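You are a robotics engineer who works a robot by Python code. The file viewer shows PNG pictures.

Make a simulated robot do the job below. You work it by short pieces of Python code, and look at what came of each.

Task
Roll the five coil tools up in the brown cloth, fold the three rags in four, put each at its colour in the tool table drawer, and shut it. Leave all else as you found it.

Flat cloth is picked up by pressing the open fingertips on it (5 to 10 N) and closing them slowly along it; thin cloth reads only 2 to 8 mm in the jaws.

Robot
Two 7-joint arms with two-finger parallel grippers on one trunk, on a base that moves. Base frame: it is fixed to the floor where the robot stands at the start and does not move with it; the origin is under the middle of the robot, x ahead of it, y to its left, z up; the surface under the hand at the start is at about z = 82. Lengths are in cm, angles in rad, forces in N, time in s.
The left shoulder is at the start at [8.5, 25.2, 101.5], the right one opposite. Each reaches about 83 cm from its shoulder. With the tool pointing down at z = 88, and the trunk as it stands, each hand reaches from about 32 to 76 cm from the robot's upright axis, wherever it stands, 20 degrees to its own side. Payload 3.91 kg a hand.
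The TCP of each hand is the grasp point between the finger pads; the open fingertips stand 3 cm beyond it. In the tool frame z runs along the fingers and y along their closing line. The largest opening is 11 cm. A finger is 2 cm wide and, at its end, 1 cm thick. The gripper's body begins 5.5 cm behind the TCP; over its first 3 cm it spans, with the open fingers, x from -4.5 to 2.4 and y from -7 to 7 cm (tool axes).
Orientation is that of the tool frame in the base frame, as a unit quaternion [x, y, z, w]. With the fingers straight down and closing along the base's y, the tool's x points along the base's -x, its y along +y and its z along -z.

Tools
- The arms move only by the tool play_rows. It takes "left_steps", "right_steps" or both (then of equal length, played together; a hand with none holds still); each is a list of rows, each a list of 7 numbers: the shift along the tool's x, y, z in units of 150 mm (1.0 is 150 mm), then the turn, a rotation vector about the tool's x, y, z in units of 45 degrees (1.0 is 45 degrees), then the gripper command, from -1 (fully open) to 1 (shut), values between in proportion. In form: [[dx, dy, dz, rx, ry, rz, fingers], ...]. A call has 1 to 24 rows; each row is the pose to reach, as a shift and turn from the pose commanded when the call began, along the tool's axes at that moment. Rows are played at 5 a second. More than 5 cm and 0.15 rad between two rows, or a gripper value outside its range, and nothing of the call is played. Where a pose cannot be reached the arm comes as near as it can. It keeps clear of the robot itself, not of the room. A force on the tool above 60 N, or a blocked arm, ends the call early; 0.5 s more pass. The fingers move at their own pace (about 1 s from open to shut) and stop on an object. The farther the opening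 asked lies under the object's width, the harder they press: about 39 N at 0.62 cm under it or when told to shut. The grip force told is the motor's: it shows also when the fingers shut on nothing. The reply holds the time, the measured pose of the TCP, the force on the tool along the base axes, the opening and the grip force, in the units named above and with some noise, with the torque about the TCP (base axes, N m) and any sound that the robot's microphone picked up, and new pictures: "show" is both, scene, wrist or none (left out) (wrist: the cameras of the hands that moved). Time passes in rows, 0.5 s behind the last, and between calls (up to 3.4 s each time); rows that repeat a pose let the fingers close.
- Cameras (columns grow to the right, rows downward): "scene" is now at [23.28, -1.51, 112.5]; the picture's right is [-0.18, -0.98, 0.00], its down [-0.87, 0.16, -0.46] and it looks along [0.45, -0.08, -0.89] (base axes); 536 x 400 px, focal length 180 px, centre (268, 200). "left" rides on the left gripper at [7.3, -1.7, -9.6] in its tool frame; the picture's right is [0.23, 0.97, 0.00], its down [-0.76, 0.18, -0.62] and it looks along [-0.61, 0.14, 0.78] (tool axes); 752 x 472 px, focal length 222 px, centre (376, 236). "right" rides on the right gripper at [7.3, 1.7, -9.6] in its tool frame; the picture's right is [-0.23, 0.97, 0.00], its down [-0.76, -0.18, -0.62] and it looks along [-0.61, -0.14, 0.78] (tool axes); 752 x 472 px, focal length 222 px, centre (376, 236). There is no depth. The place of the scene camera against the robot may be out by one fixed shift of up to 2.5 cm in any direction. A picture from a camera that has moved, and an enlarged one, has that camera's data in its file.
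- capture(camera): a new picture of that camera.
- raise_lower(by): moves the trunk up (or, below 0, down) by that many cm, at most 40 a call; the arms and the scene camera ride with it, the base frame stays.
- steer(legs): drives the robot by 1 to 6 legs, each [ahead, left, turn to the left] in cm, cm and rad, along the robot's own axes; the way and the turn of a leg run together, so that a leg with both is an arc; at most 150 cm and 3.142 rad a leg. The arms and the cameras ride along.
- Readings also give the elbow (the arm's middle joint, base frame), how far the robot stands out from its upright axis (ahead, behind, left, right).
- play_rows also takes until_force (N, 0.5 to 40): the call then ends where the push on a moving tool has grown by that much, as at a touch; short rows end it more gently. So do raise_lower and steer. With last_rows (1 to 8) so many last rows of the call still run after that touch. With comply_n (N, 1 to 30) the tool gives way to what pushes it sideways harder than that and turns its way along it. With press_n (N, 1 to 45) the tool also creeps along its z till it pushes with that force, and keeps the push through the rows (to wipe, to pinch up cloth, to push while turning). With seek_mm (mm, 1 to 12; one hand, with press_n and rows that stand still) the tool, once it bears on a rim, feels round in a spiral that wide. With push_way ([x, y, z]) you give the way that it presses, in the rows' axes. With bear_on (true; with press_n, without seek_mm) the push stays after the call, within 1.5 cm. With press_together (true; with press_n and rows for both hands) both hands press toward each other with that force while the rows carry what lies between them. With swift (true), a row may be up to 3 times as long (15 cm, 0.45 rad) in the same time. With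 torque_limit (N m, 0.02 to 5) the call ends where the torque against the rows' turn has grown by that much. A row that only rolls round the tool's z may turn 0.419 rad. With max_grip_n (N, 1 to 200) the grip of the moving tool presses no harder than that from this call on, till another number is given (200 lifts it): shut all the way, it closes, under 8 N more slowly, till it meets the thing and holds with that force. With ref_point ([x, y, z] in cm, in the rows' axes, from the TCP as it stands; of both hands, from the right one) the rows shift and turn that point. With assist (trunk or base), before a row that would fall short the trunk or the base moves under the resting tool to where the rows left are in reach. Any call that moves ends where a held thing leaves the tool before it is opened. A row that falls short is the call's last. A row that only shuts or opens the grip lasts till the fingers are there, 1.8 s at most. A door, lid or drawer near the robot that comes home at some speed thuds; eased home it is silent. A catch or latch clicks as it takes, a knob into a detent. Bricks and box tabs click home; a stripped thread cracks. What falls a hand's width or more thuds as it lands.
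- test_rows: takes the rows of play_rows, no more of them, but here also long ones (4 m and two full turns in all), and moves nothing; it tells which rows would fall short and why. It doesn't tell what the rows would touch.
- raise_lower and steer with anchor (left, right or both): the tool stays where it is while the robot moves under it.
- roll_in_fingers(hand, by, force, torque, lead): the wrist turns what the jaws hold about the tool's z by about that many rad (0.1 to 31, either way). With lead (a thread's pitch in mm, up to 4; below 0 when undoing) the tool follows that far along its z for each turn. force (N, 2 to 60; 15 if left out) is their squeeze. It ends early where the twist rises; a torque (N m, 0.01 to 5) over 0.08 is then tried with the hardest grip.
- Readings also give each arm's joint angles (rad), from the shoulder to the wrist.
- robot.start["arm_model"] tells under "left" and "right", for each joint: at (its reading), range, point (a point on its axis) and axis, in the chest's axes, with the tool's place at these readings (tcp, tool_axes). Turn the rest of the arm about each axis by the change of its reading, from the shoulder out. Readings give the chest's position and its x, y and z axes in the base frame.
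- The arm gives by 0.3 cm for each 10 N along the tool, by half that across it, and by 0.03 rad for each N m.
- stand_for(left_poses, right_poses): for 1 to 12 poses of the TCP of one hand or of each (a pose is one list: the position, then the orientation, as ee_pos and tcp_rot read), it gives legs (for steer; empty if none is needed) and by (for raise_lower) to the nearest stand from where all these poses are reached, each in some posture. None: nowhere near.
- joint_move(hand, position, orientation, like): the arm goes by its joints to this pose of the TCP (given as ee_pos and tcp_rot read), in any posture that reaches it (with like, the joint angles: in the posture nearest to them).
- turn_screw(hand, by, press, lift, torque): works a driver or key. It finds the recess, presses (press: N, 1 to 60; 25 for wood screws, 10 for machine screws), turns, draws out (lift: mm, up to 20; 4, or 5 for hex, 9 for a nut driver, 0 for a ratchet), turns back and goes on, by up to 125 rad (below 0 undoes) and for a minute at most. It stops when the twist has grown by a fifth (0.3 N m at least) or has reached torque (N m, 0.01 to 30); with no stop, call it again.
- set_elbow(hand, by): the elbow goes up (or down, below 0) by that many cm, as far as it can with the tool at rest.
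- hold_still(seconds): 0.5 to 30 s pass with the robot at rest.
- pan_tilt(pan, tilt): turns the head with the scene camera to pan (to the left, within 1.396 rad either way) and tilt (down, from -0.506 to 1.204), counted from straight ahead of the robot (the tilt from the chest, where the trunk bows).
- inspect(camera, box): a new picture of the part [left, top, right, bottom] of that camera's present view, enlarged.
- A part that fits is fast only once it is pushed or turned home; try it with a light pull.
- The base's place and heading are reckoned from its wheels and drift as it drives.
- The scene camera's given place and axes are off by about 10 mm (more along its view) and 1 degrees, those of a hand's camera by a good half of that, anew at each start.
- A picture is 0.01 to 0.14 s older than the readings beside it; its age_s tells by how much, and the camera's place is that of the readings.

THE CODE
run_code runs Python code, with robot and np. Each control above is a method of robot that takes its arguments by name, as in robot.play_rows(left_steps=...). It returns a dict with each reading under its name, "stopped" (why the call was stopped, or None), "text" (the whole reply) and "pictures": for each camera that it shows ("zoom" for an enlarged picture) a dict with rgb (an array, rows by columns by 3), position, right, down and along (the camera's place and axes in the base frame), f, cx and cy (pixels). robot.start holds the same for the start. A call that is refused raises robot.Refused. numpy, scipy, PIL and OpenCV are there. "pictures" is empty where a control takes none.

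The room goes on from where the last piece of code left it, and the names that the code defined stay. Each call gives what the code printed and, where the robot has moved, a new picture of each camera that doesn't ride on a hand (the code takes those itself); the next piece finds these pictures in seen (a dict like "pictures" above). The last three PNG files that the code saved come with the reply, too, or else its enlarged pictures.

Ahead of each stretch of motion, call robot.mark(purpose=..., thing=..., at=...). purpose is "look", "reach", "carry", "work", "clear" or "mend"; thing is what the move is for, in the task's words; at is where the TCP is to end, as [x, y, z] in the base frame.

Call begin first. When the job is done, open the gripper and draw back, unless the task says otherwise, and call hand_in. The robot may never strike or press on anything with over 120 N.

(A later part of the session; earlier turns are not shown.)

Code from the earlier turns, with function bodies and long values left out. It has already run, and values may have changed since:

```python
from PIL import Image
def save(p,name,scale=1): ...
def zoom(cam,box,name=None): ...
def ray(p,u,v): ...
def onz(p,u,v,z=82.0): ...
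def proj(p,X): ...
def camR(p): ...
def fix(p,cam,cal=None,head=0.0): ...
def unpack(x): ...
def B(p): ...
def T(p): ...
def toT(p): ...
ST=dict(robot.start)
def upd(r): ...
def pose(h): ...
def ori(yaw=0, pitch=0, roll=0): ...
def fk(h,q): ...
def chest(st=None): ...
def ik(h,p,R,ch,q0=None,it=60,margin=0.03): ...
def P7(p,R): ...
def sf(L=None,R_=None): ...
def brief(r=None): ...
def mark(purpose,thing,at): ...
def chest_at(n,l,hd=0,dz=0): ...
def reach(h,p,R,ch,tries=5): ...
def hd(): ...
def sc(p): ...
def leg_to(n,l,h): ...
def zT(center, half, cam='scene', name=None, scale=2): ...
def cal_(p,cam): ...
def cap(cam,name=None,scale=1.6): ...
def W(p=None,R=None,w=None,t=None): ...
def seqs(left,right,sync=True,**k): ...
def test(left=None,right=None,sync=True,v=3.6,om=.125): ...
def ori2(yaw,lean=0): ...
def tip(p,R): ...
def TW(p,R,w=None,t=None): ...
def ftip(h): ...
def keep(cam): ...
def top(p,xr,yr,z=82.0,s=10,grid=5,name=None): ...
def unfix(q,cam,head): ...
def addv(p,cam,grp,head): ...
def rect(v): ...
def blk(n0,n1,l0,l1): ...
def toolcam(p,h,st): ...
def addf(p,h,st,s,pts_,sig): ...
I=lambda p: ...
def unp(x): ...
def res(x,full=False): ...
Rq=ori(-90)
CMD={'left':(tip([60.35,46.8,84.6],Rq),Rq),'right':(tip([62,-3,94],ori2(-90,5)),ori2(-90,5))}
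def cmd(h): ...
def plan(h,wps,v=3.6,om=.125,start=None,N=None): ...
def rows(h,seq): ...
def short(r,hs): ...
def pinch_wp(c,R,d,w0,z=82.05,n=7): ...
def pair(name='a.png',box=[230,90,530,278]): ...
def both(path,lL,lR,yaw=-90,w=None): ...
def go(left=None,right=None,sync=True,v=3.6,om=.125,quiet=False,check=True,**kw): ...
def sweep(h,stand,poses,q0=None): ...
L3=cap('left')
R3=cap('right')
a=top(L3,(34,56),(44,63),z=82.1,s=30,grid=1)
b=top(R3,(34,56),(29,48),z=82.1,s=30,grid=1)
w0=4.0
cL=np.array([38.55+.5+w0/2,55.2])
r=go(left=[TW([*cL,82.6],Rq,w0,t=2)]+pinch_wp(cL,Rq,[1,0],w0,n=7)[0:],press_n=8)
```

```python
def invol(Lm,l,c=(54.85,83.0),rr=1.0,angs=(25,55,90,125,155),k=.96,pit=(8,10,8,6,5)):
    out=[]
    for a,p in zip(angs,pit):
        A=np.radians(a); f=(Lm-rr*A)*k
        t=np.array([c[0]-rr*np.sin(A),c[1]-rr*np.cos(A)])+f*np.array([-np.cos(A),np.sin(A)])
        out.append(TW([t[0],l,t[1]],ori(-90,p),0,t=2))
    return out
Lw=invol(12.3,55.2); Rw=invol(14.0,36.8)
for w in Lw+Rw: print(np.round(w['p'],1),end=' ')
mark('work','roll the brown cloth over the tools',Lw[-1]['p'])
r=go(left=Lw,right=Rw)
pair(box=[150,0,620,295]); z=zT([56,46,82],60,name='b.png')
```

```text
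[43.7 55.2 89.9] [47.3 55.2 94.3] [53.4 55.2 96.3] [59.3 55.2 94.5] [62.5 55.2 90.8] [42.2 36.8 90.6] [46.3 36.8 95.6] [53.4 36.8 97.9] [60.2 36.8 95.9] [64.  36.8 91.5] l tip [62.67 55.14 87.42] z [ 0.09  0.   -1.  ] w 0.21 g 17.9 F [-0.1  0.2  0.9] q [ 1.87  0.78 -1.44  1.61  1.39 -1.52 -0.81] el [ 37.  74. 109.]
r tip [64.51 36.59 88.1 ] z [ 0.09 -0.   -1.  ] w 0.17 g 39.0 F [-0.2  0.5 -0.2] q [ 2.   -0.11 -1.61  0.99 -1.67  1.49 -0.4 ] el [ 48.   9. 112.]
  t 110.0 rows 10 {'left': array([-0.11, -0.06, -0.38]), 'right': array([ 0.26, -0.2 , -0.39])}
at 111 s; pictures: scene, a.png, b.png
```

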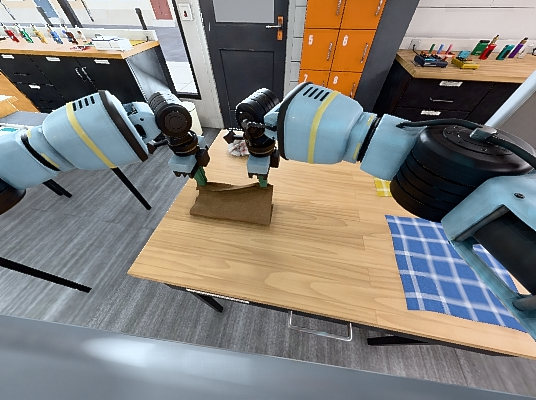

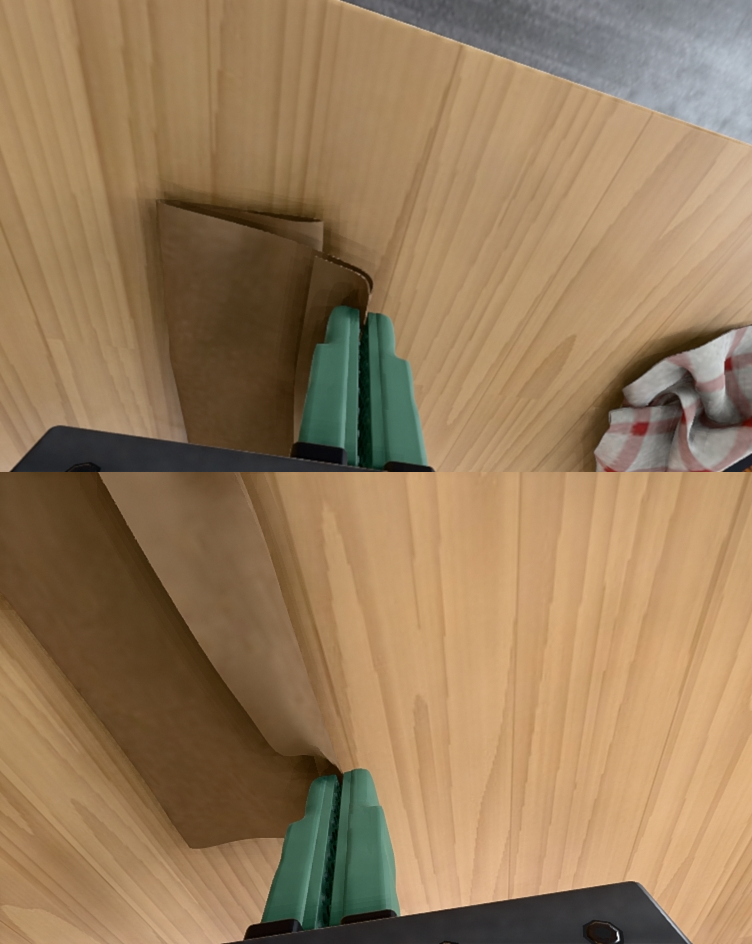

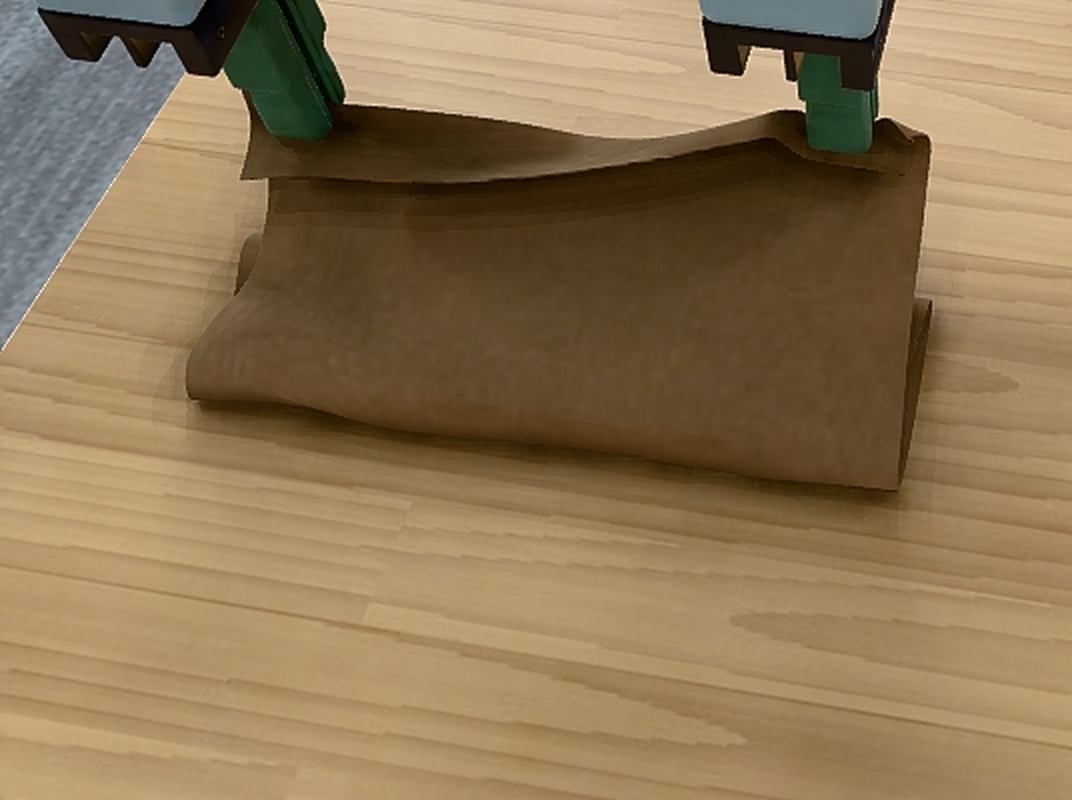

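```python
Lw=[TW([64.6,55.2,85.3],ori(-90,3),0,t=2.5),TW([65.3,55.2,83.3],ori(-90,0),0,t=2.5)]
Rw=[TW([66.2,36.8,85.6],ori(-90,6),0,t=2.5),TW([66.6,36.8,83.3],ori(-90,6),0,t=2.5)]
r=go(left=Lw,right=Rw)
z=zT([58,46,82],60,name='b.png'); top(z,(46,74),(30,62),z=83.0,s=28,grid=2,name='c.png'); pair(box=[150,0,620,295])
```

```text
l tip [65.28 54.84 83.  ] z [ 0. -0. -1.] w 0.25 g 17.7 F [-0.4 -0.6 -0.2] q [ 1.82  0.65 -1.46  1.36  1.4  -1.51 -0.93] el [ 39.  71. 107.]
r tip [66.57 36.71 83.1 ] z [ 0.11 -0.01 -0.99] w 0.17 g 38.9 F [-0.1 -0.3  0. ] q [ 1.92 -0.18 -1.66  0.81 -1.72  1.4  -0.5 ] el [ 46.  12. 109.]
  t 113.9 rows 5 {'left': array([-0.03, -0.35, -0.3 ]), 'right': array([-0.04, -0.06, -0.2 ])}
at 115 s; pictures: scene, b.png, c.png, a.png
```

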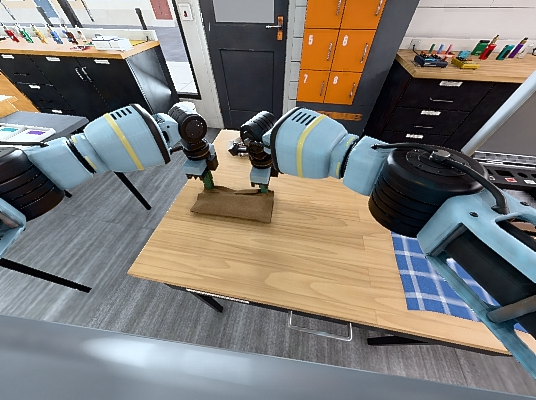

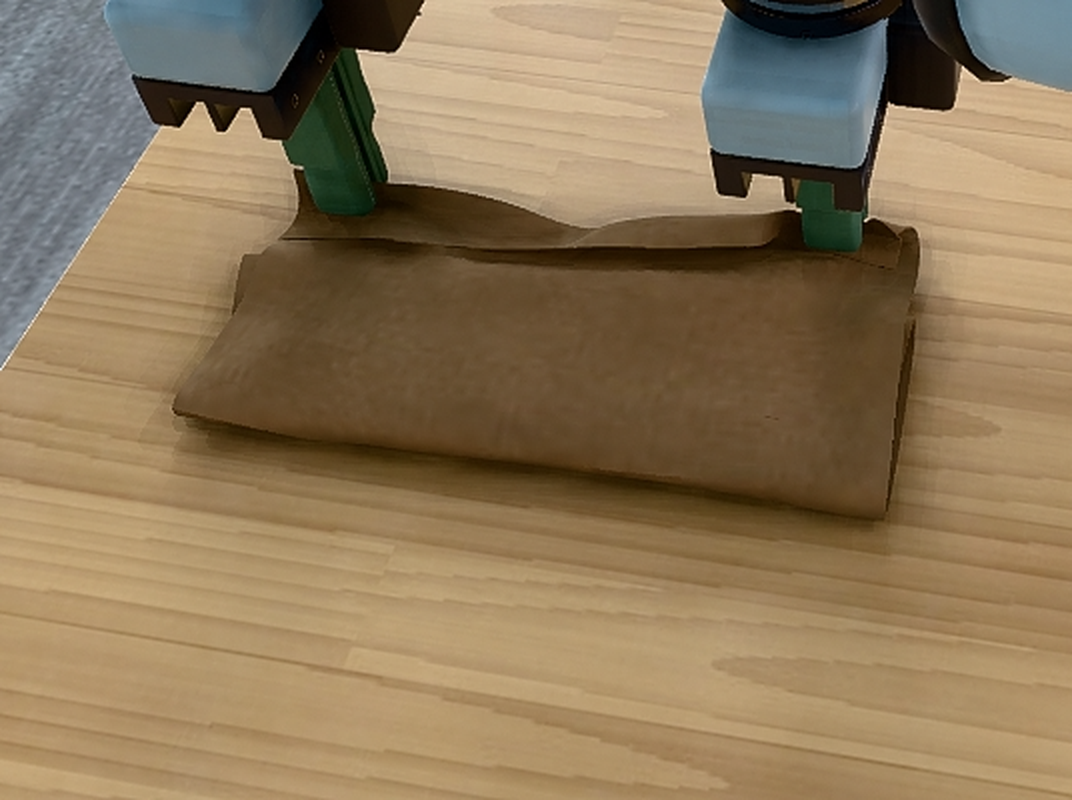

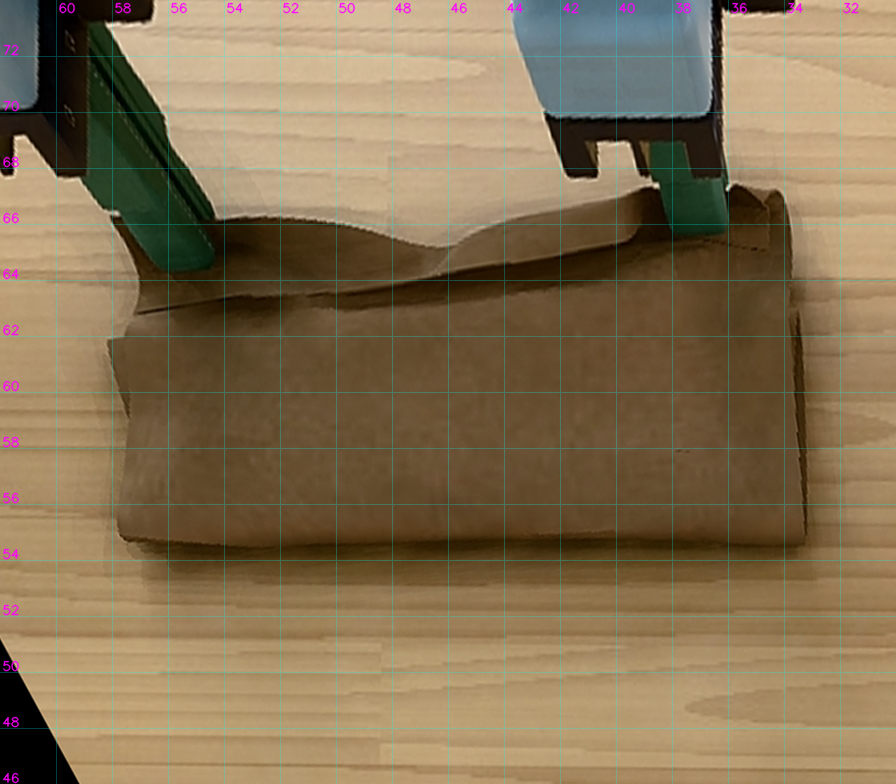

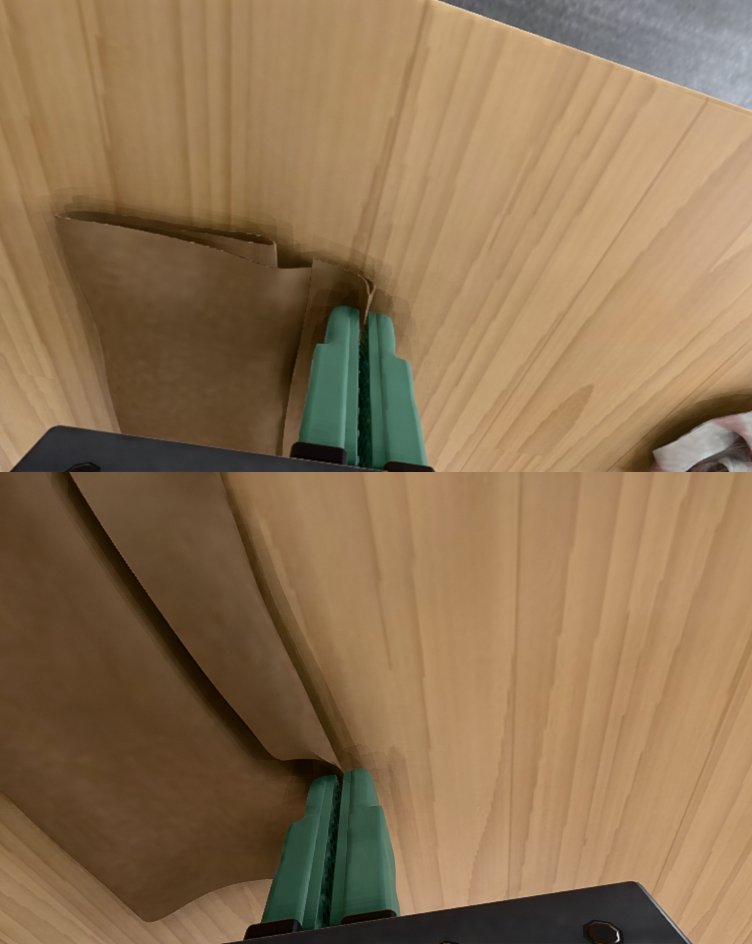

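```python
mark('clear','brown cloth',tip([61.5,47,87],Rq))
Lw=[W(w=1.8,t=2),TW([66.8,55,86.3],Rq,1.8,t=2.5),TW([63,48.5,88],Rq,1.5,t=3),TW([61.8,47,86],Rq,1.5,t=2)]
Rw=[W(w=1.8,t=2),TW([67.6,36,86.3],ori(-90,10),1.8,t=2.5),TW([60,12,94],ori(-90,5),4,t=7)]
r=go(left=Lw,right=Rw,sync=False)
z=zT([58,46,82],60,name='b.png'); top(z,(46,74),(30,62),z=83.0,s=28,grid=2,name='c.png'); L3=cap('left','l.png')
```

```text
l tip [61.6  46.77 85.86] z [ 0.  0. -1.] w 1.5 g 0.0 F [ 0.6  0.2 -0.1] q [ 1.85  0.58 -1.46  1.55  1.41 -1.58 -0.67] el [ 40.  69. 108.]
r tip [59.91 11.9  93.96] z [ 0.09 -0.01 -1.  ] w 4.0 g 0.1 F [-0.   0.1 -0.5] q [ 2.12  0.67 -1.59  1.81 -1.6   1.56 -0.37] el [ 44. -15. 115.]
  t 123.5 rows 12 {'left': array([-0.2 , -0.24, -0.14]), 'right': array([-0.1 , -0.07, -0.04])}
at 124 s; pictures: scene, b.png, c.png, l.png
```

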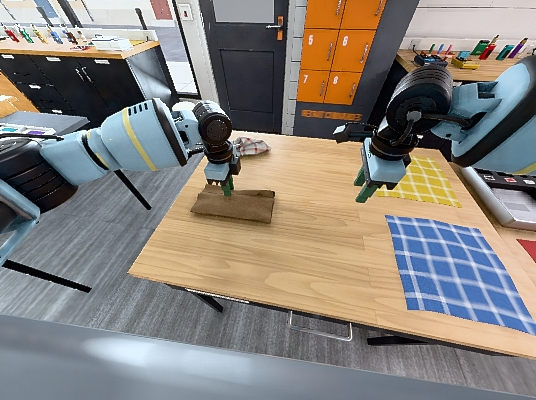

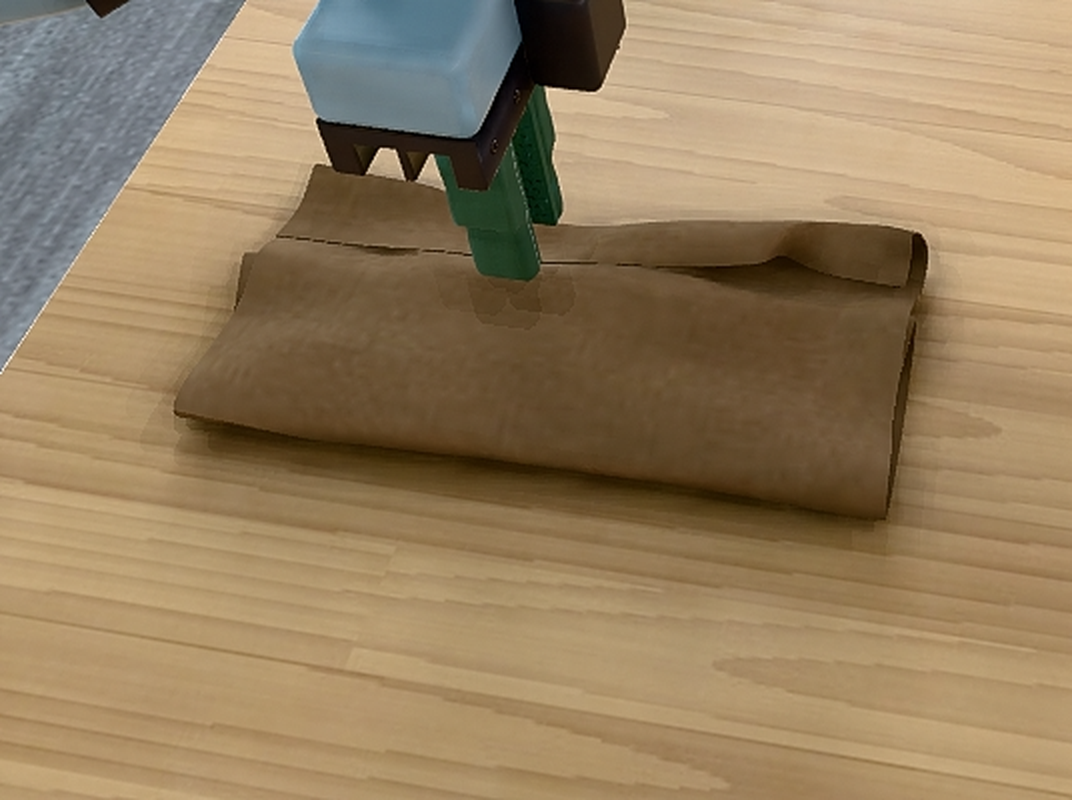

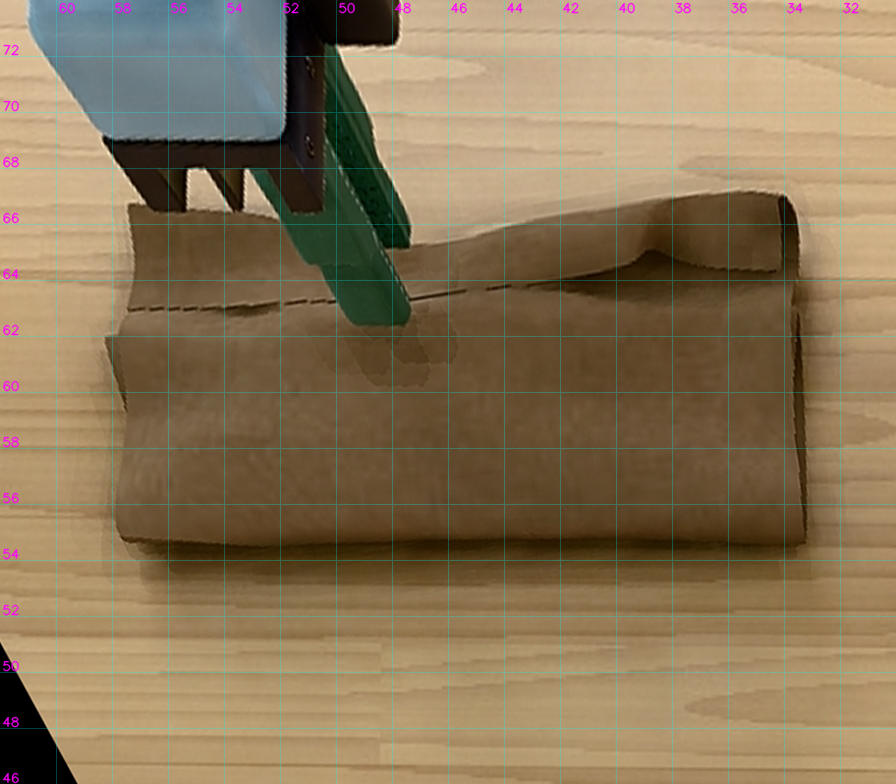

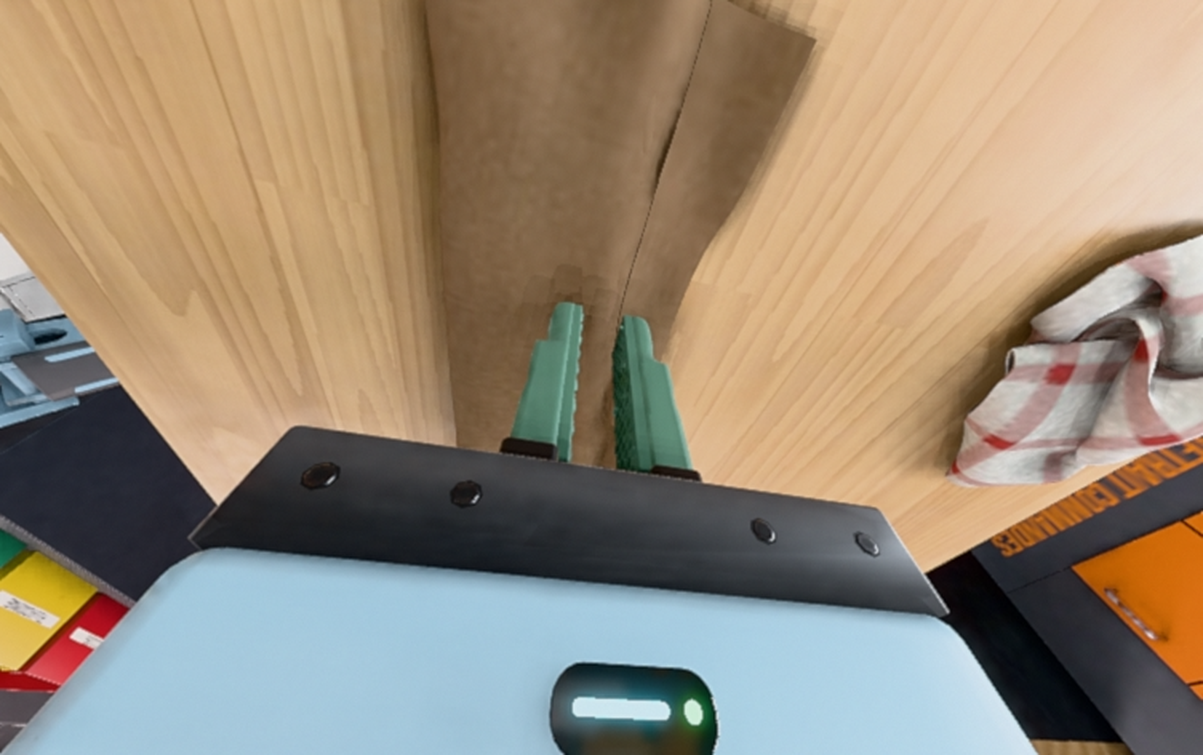

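```python
R0=ori(0)
mark('work','smooth the end of the brown cloth',tip([72,46.2,82.35],R0))
r=go(left=[TW([63.5,46.3,86],ori(-15),10.5),TW([64.5,46.2,83.2],R0,11,t=3),TW([64.6,46.2,82.36],R0,11,t=2)])
r=go(left=[TW([72,46.2,82.36],R0,11,t=7)])
z=zT([62,46,82],60,name='b.png'); L3=cap('left','l.png')
```

```text
l tip [64.48 45.98 82.15] z [ 0.  0. -1.] w 10.85 g 0.0 F [0.4 0.7 4. ] q [ 1.78  0.49 -1.42  1.38  1.33 -1.55  0.82] el [ 41.  67. 106.]
  t 127.0 rows 16 {'left': array([-0.13, -0.23, -0.21])}
l tip [71.89 46.15 82.14] z [ 0.  0. -1.] w 10.85 g 0.0 F [-0.2  0.3  3.2] q [ 1.82  0.26 -1.4   0.87  1.33 -1.52  0.54] el [ 44.  59. 106.]
  t 129.0 rows 7 {'left': array([-0.12, -0.05, -0.22])}
at 129 s; pictures: scene, b.png, l.png
```

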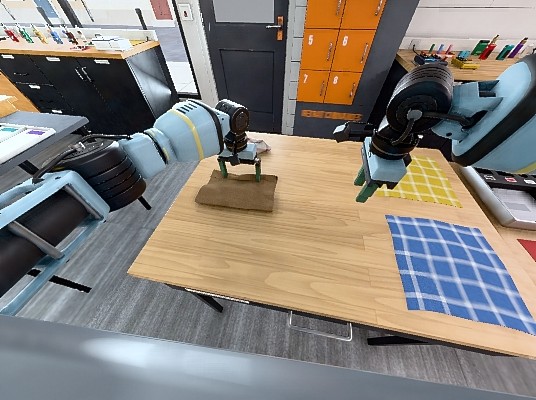

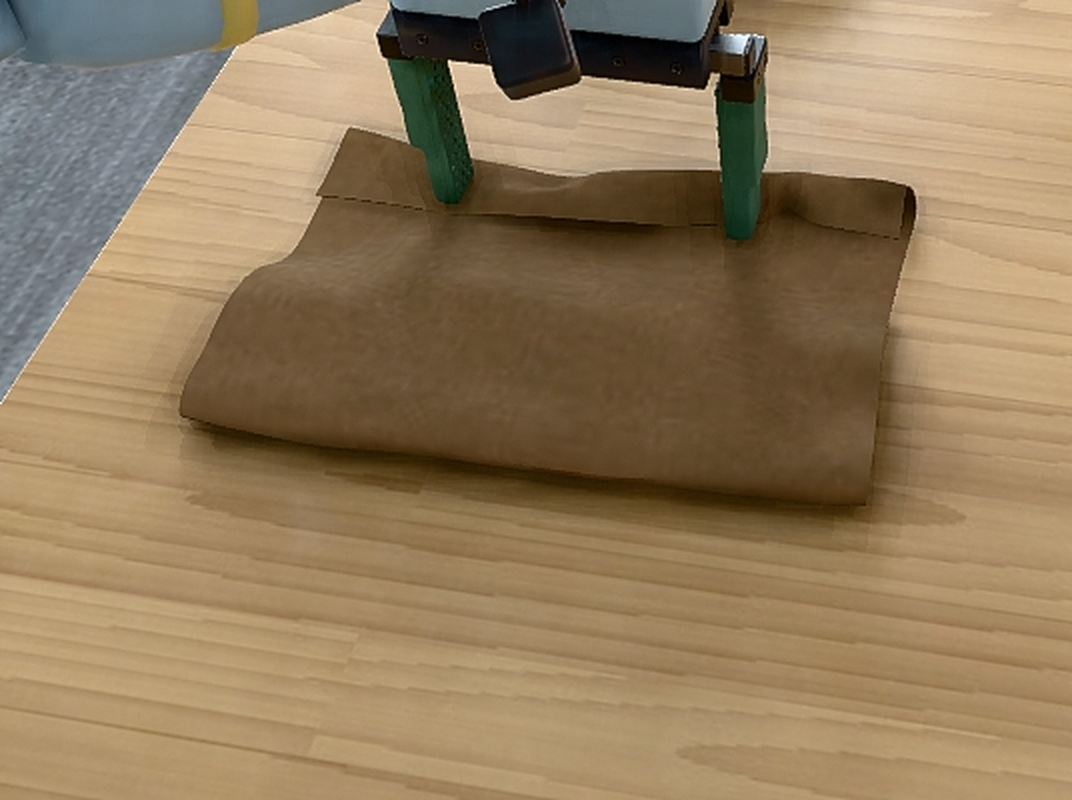

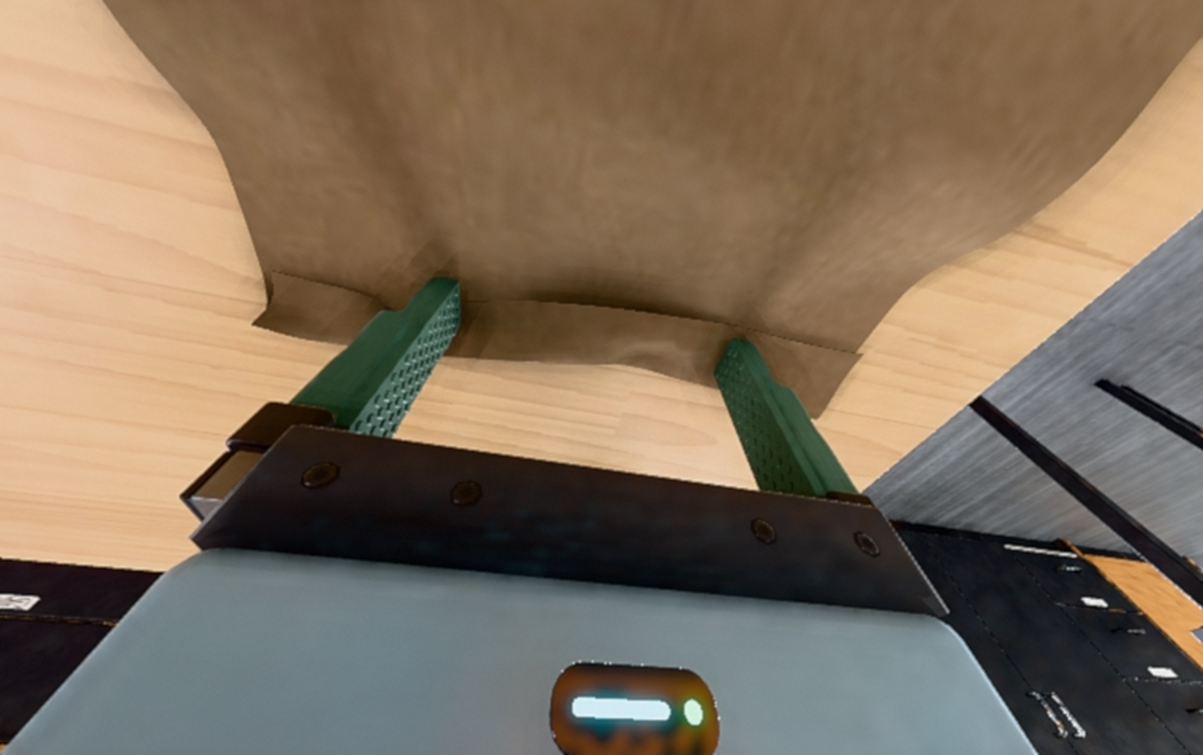

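```python
z=zT([64,46,82],50,name='b.png'); a=top(z,(52,80),(30,62),z=82.3,s=20,grid=2); L3=cap('left'); b=top(L3,(52,80),(30,62),z=82.3,s=20,grid=2)
Image.fromarray(np.hstack([a,b])).save('c.png')
print(CMD['left'][0],pose('left')[0])
R3=cap('right','r.png')
```

```text
[72.   46.2  85.36] [71.88 46.15 85.14]
at 129 s; pictures: b.png, c.png, r.png
```

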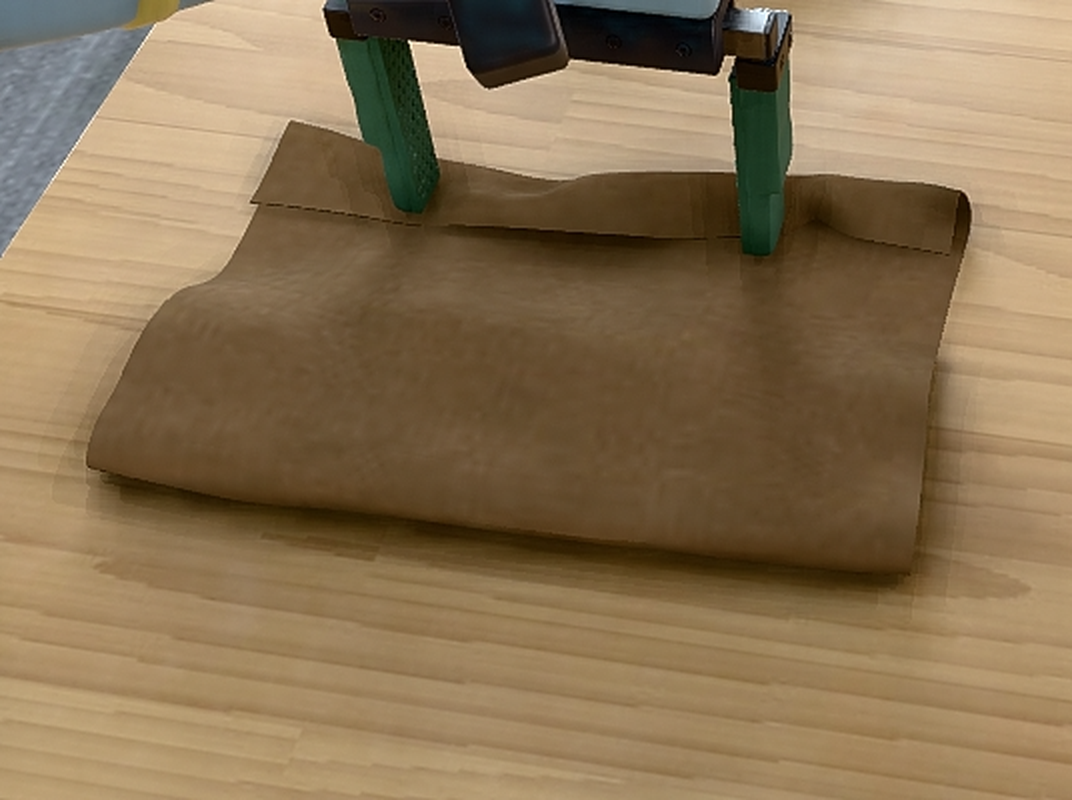

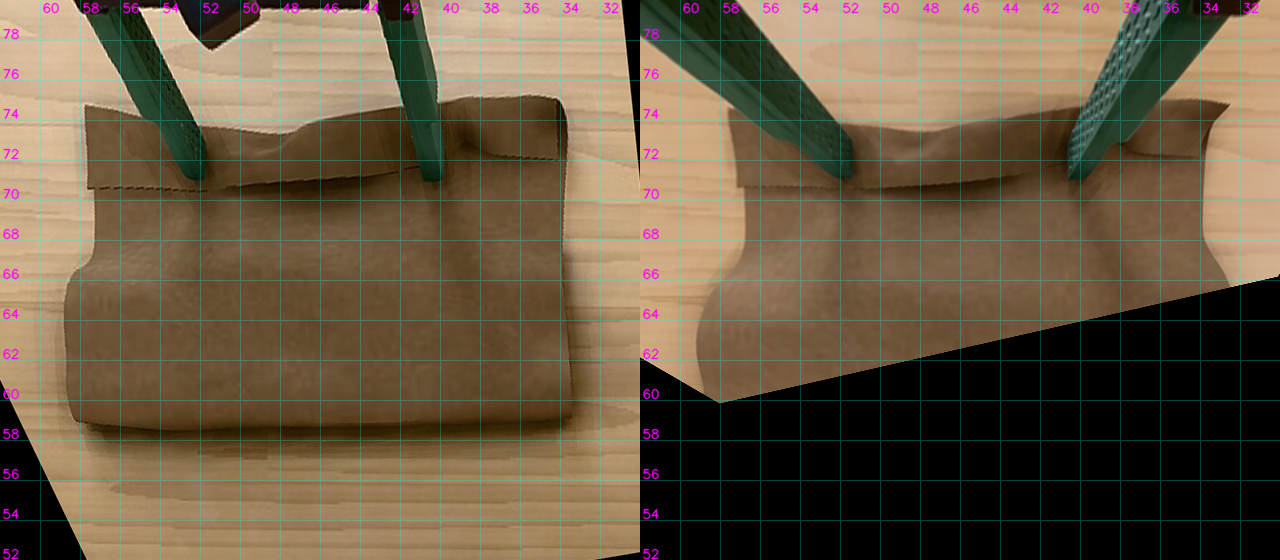

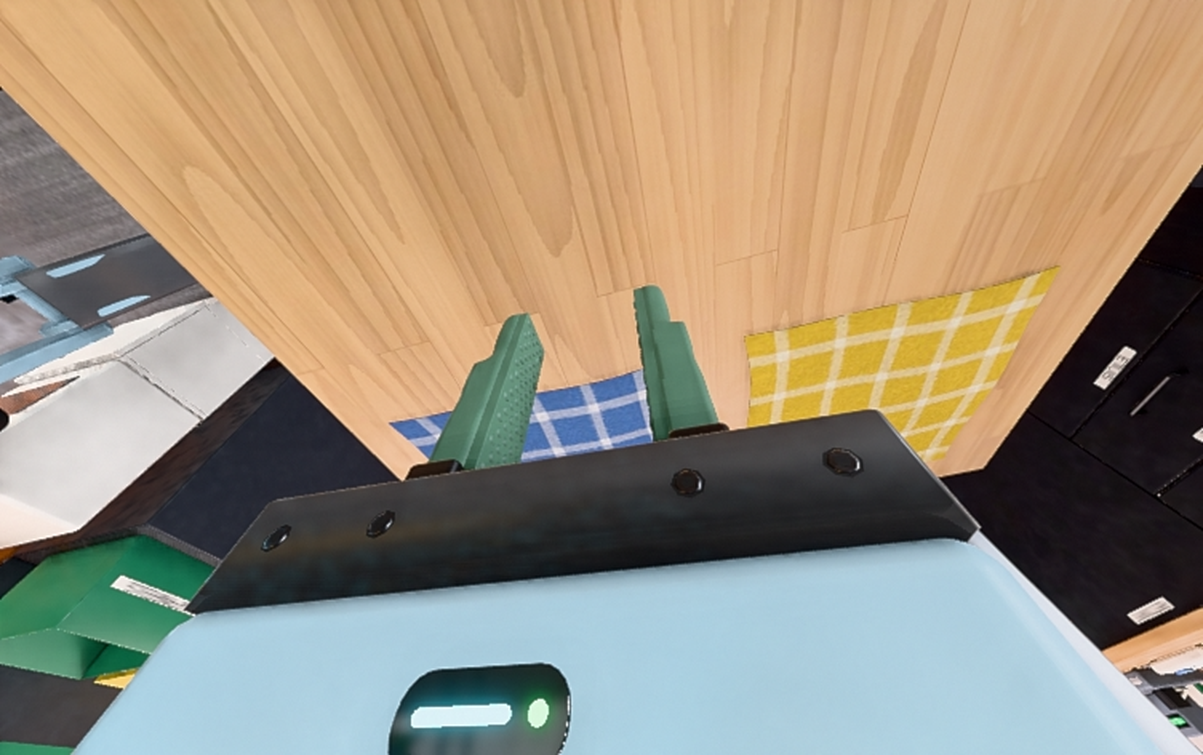

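```python
def est(h):
    p,R=pose(h); F=T(ST.get(h+'_force')); z=R.apply([0,0,1])
    if np.linalg.norm(F)<1.8: return p,R
    Fz=(F@z)*z; return p-0.03*Fz-0.015*(F-Fz),R
def resync(h,keepR=True):
    p,R=est(h)
    if keepR and h in CMD and (CMD[h][1].inv()*R).magnitude()<.02: R=CMD[h][1]
    CMD[h]=(p,R)
def cmd(h):
    p,R=est(h)
    if h in CMD and np.linalg.norm(CMD[h][0]-p)<0.8 and (CMD[h][1].inv()*R).magnitude()<.04: return CMD[h]
    return p,R
resync('left')
mark('mend','turned-back end of the brown cloth',tip([77.5,46.4,82.4],R0))
r=go(left=[TW([71.8,46.2,83.8],R0,11,t=2),TW([68.9,46.4,84],R0,6.5,t=3),TW([69,46.4,82.5],R0,6,t=3)])
L3=cap('left','l.png')
```

```text
l tip [69.11 46.28 82.55] z [-0.  0. -1.] w 5.98 g 0.1 F [-0.2 -0.6  0.4] q [ 1.81  0.37 -1.41  1.1   1.34 -1.54  0.66] el [ 43.  63. 106.]
  t 131.5 rows 8 {'left': array([ 0.11, -0.13,  0.05])}
at 132 s; pictures: scene, l.png
```

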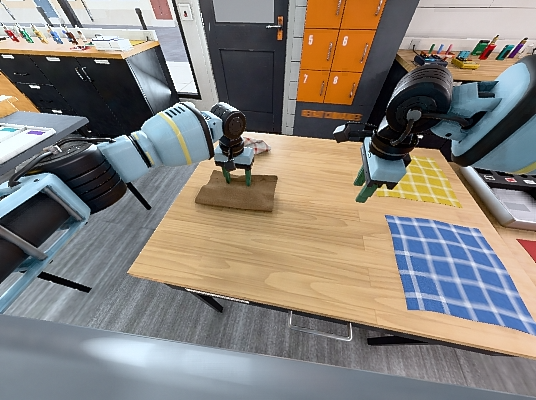

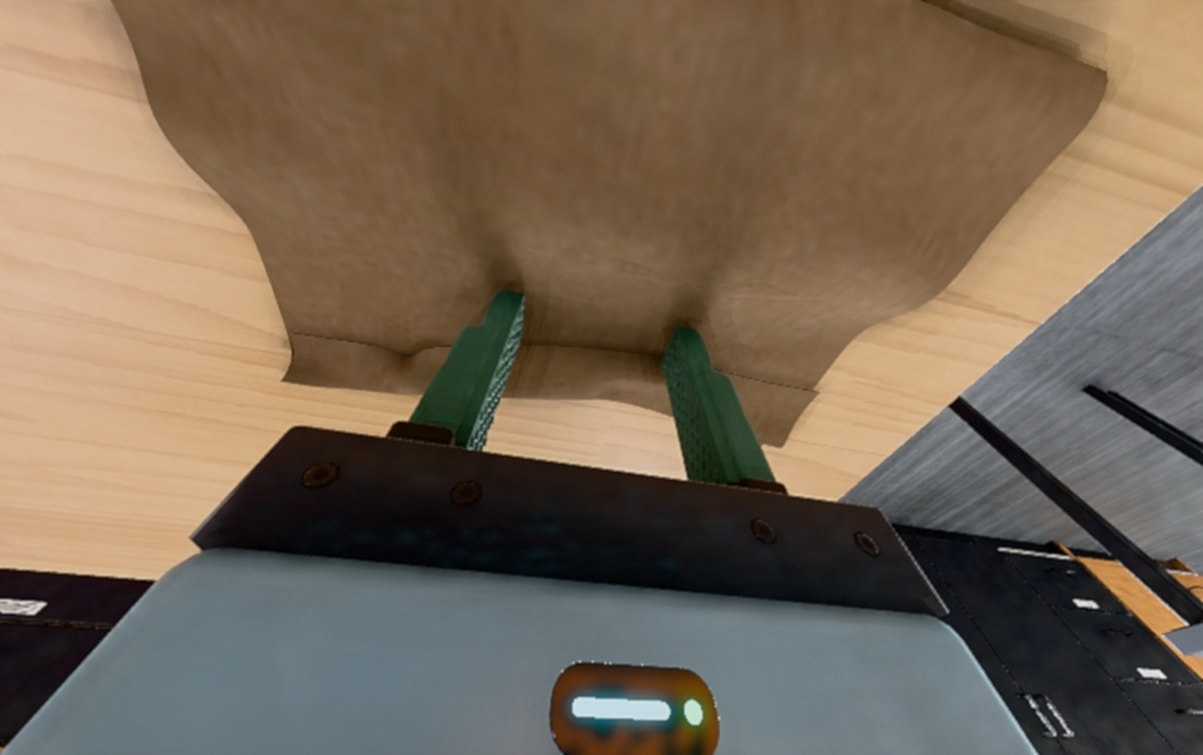

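```python
r=go(left=[TW([70.2,46.4,82.38],R0,6,t=2),TW([74.5,46.4,82.38],R0,6,t=4)])
L3=cap('left','l.png'); z=zT([66,46,82],50,name='b.png')
```

```text
l tip [74.75 46.45 82.32] z [-0. -0. -1.] w 5.98 g 0.1 F [-0.6 -0.4  1.1] q [ 1.85  0.11 -1.39  0.54  1.34 -1.49  0.36] el [ 45.  54. 108.]
  t 133.8 rows 6 {'left': array([ 0.25,  0.05, -0.06])}
at 134 s; pictures: scene, l.png, b.png
```

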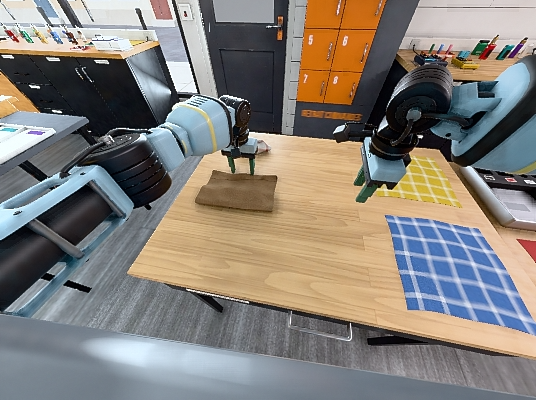

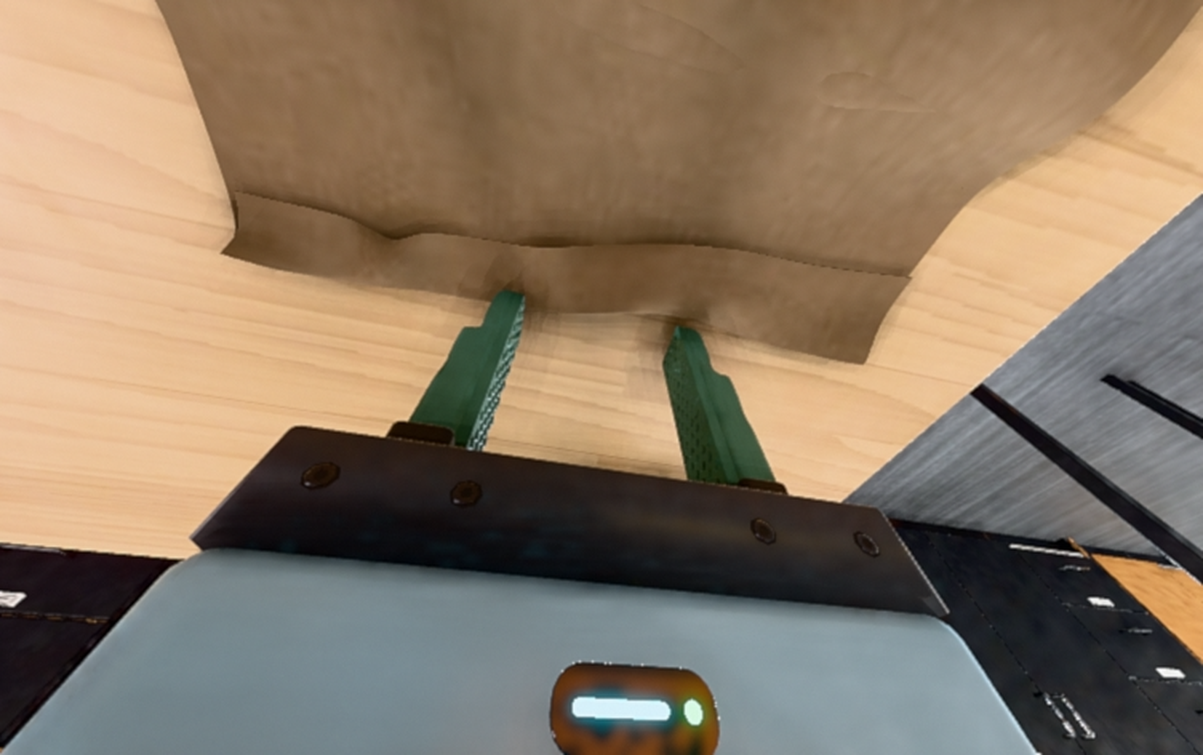

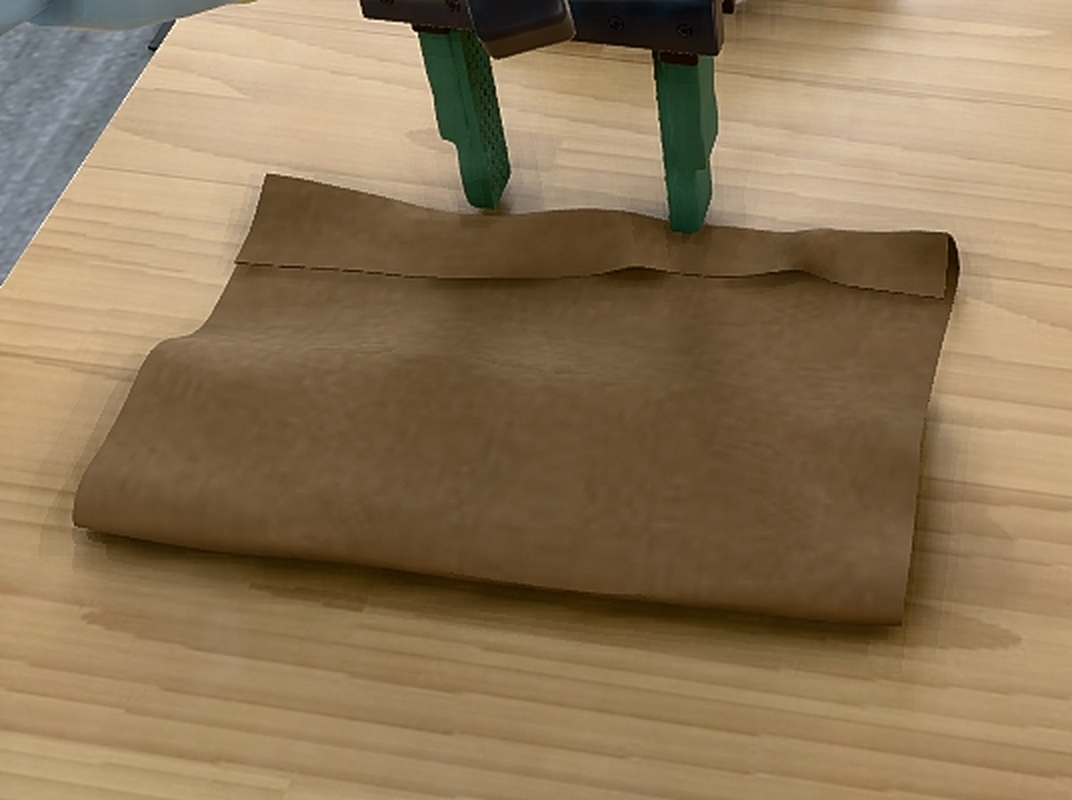

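```python
mark('reach','the tool roll',tip([62.2,46.8,82.45],Rq))
r=go(left=[TW([72.5,46.4,86.5],ori(-20),8),TW([63,46.8,87],ori(-87),10.3),TW([62.2,46.8,84.6],Rq,10.3,t=2)])
L3=cap('left','l.png'); top(L3,(52,80),(34,62),z=82.9,s=30,grid=2,name='a.png')
```

```text
l tip [62.12 46.51 84.51] z [ 0.  0. -1.] w 10.32 g 0.1 F [0.4 0.4 0.9] q [ 1.84  0.56 -1.46  1.52  1.4  -1.56 -0.68] el [ 41.  69. 108.]
  t 137.3 rows 15 {'left': array([-0.08, -0.29, -0.09])}
at 137 s; pictures: scene, l.png, a.png
```

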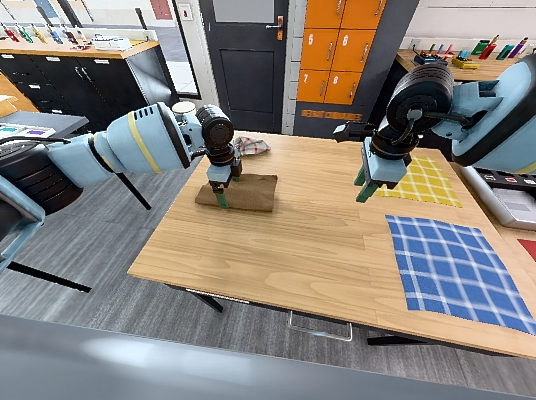

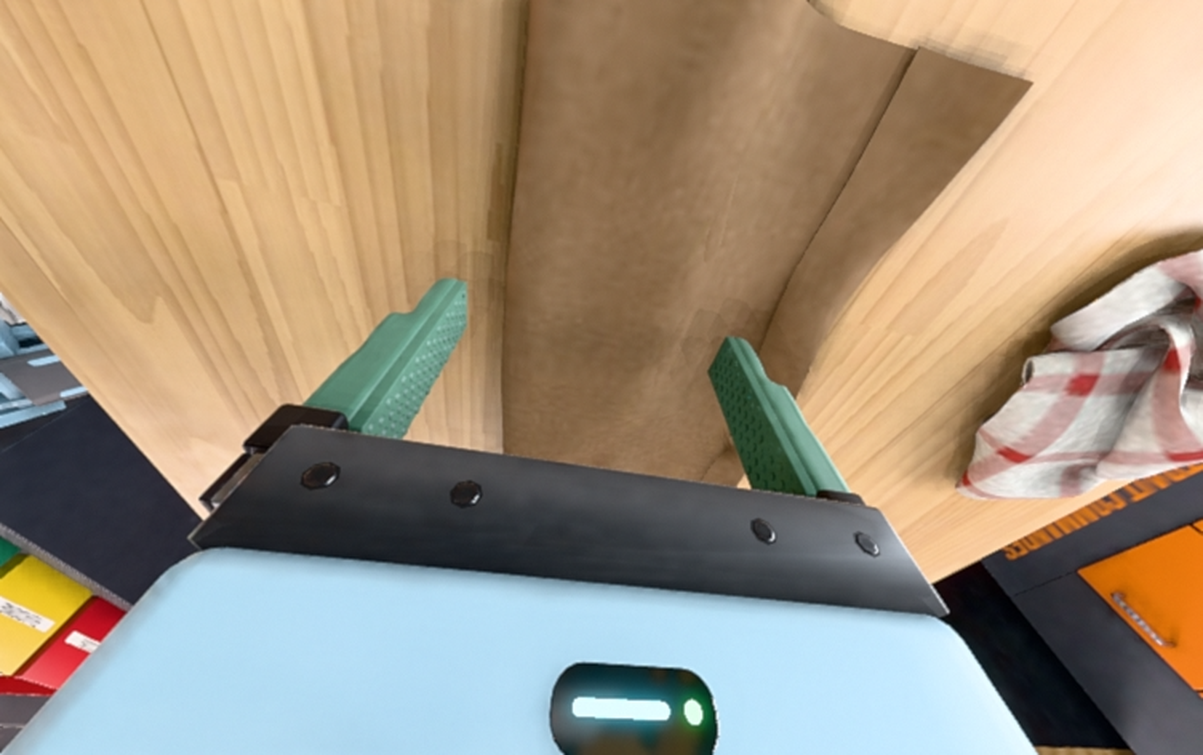

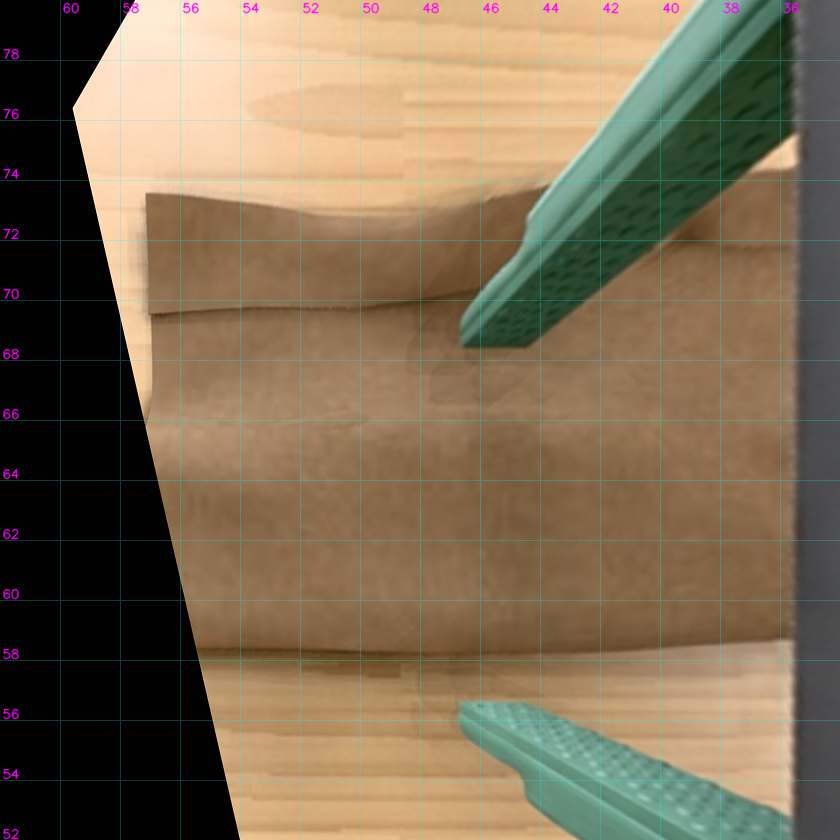

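```python
mark('work','the tool roll',tip([62.1,47,82.4],Rq))
r=go(left=[TW([62.2,47,82.4],Rq,10.0,t=3),TW([62.1,47,82.4],Rq,7.0,t=3),TW([62.1,47,82.4],Rq,3.0,t=6)],max_grip_n=8)
L3=cap('left','l.png'); z=zT([64,46,82],50,name='b.png')
```

```text
l tip [62.29 46.81 82.38] z [-0. -0. -1.] w 7.63 g 7.8 F [ 0.4 -0.5  0.9] q [ 1.8   0.56 -1.47  1.51  1.37 -1.52 -0.7 ] el [ 40.  68. 106.]
  t 141.5 rows 12 {'left': array([ 0.19, -0.18, -0.02])}
at 142 s; pictures: scene, l.png, b.png
```

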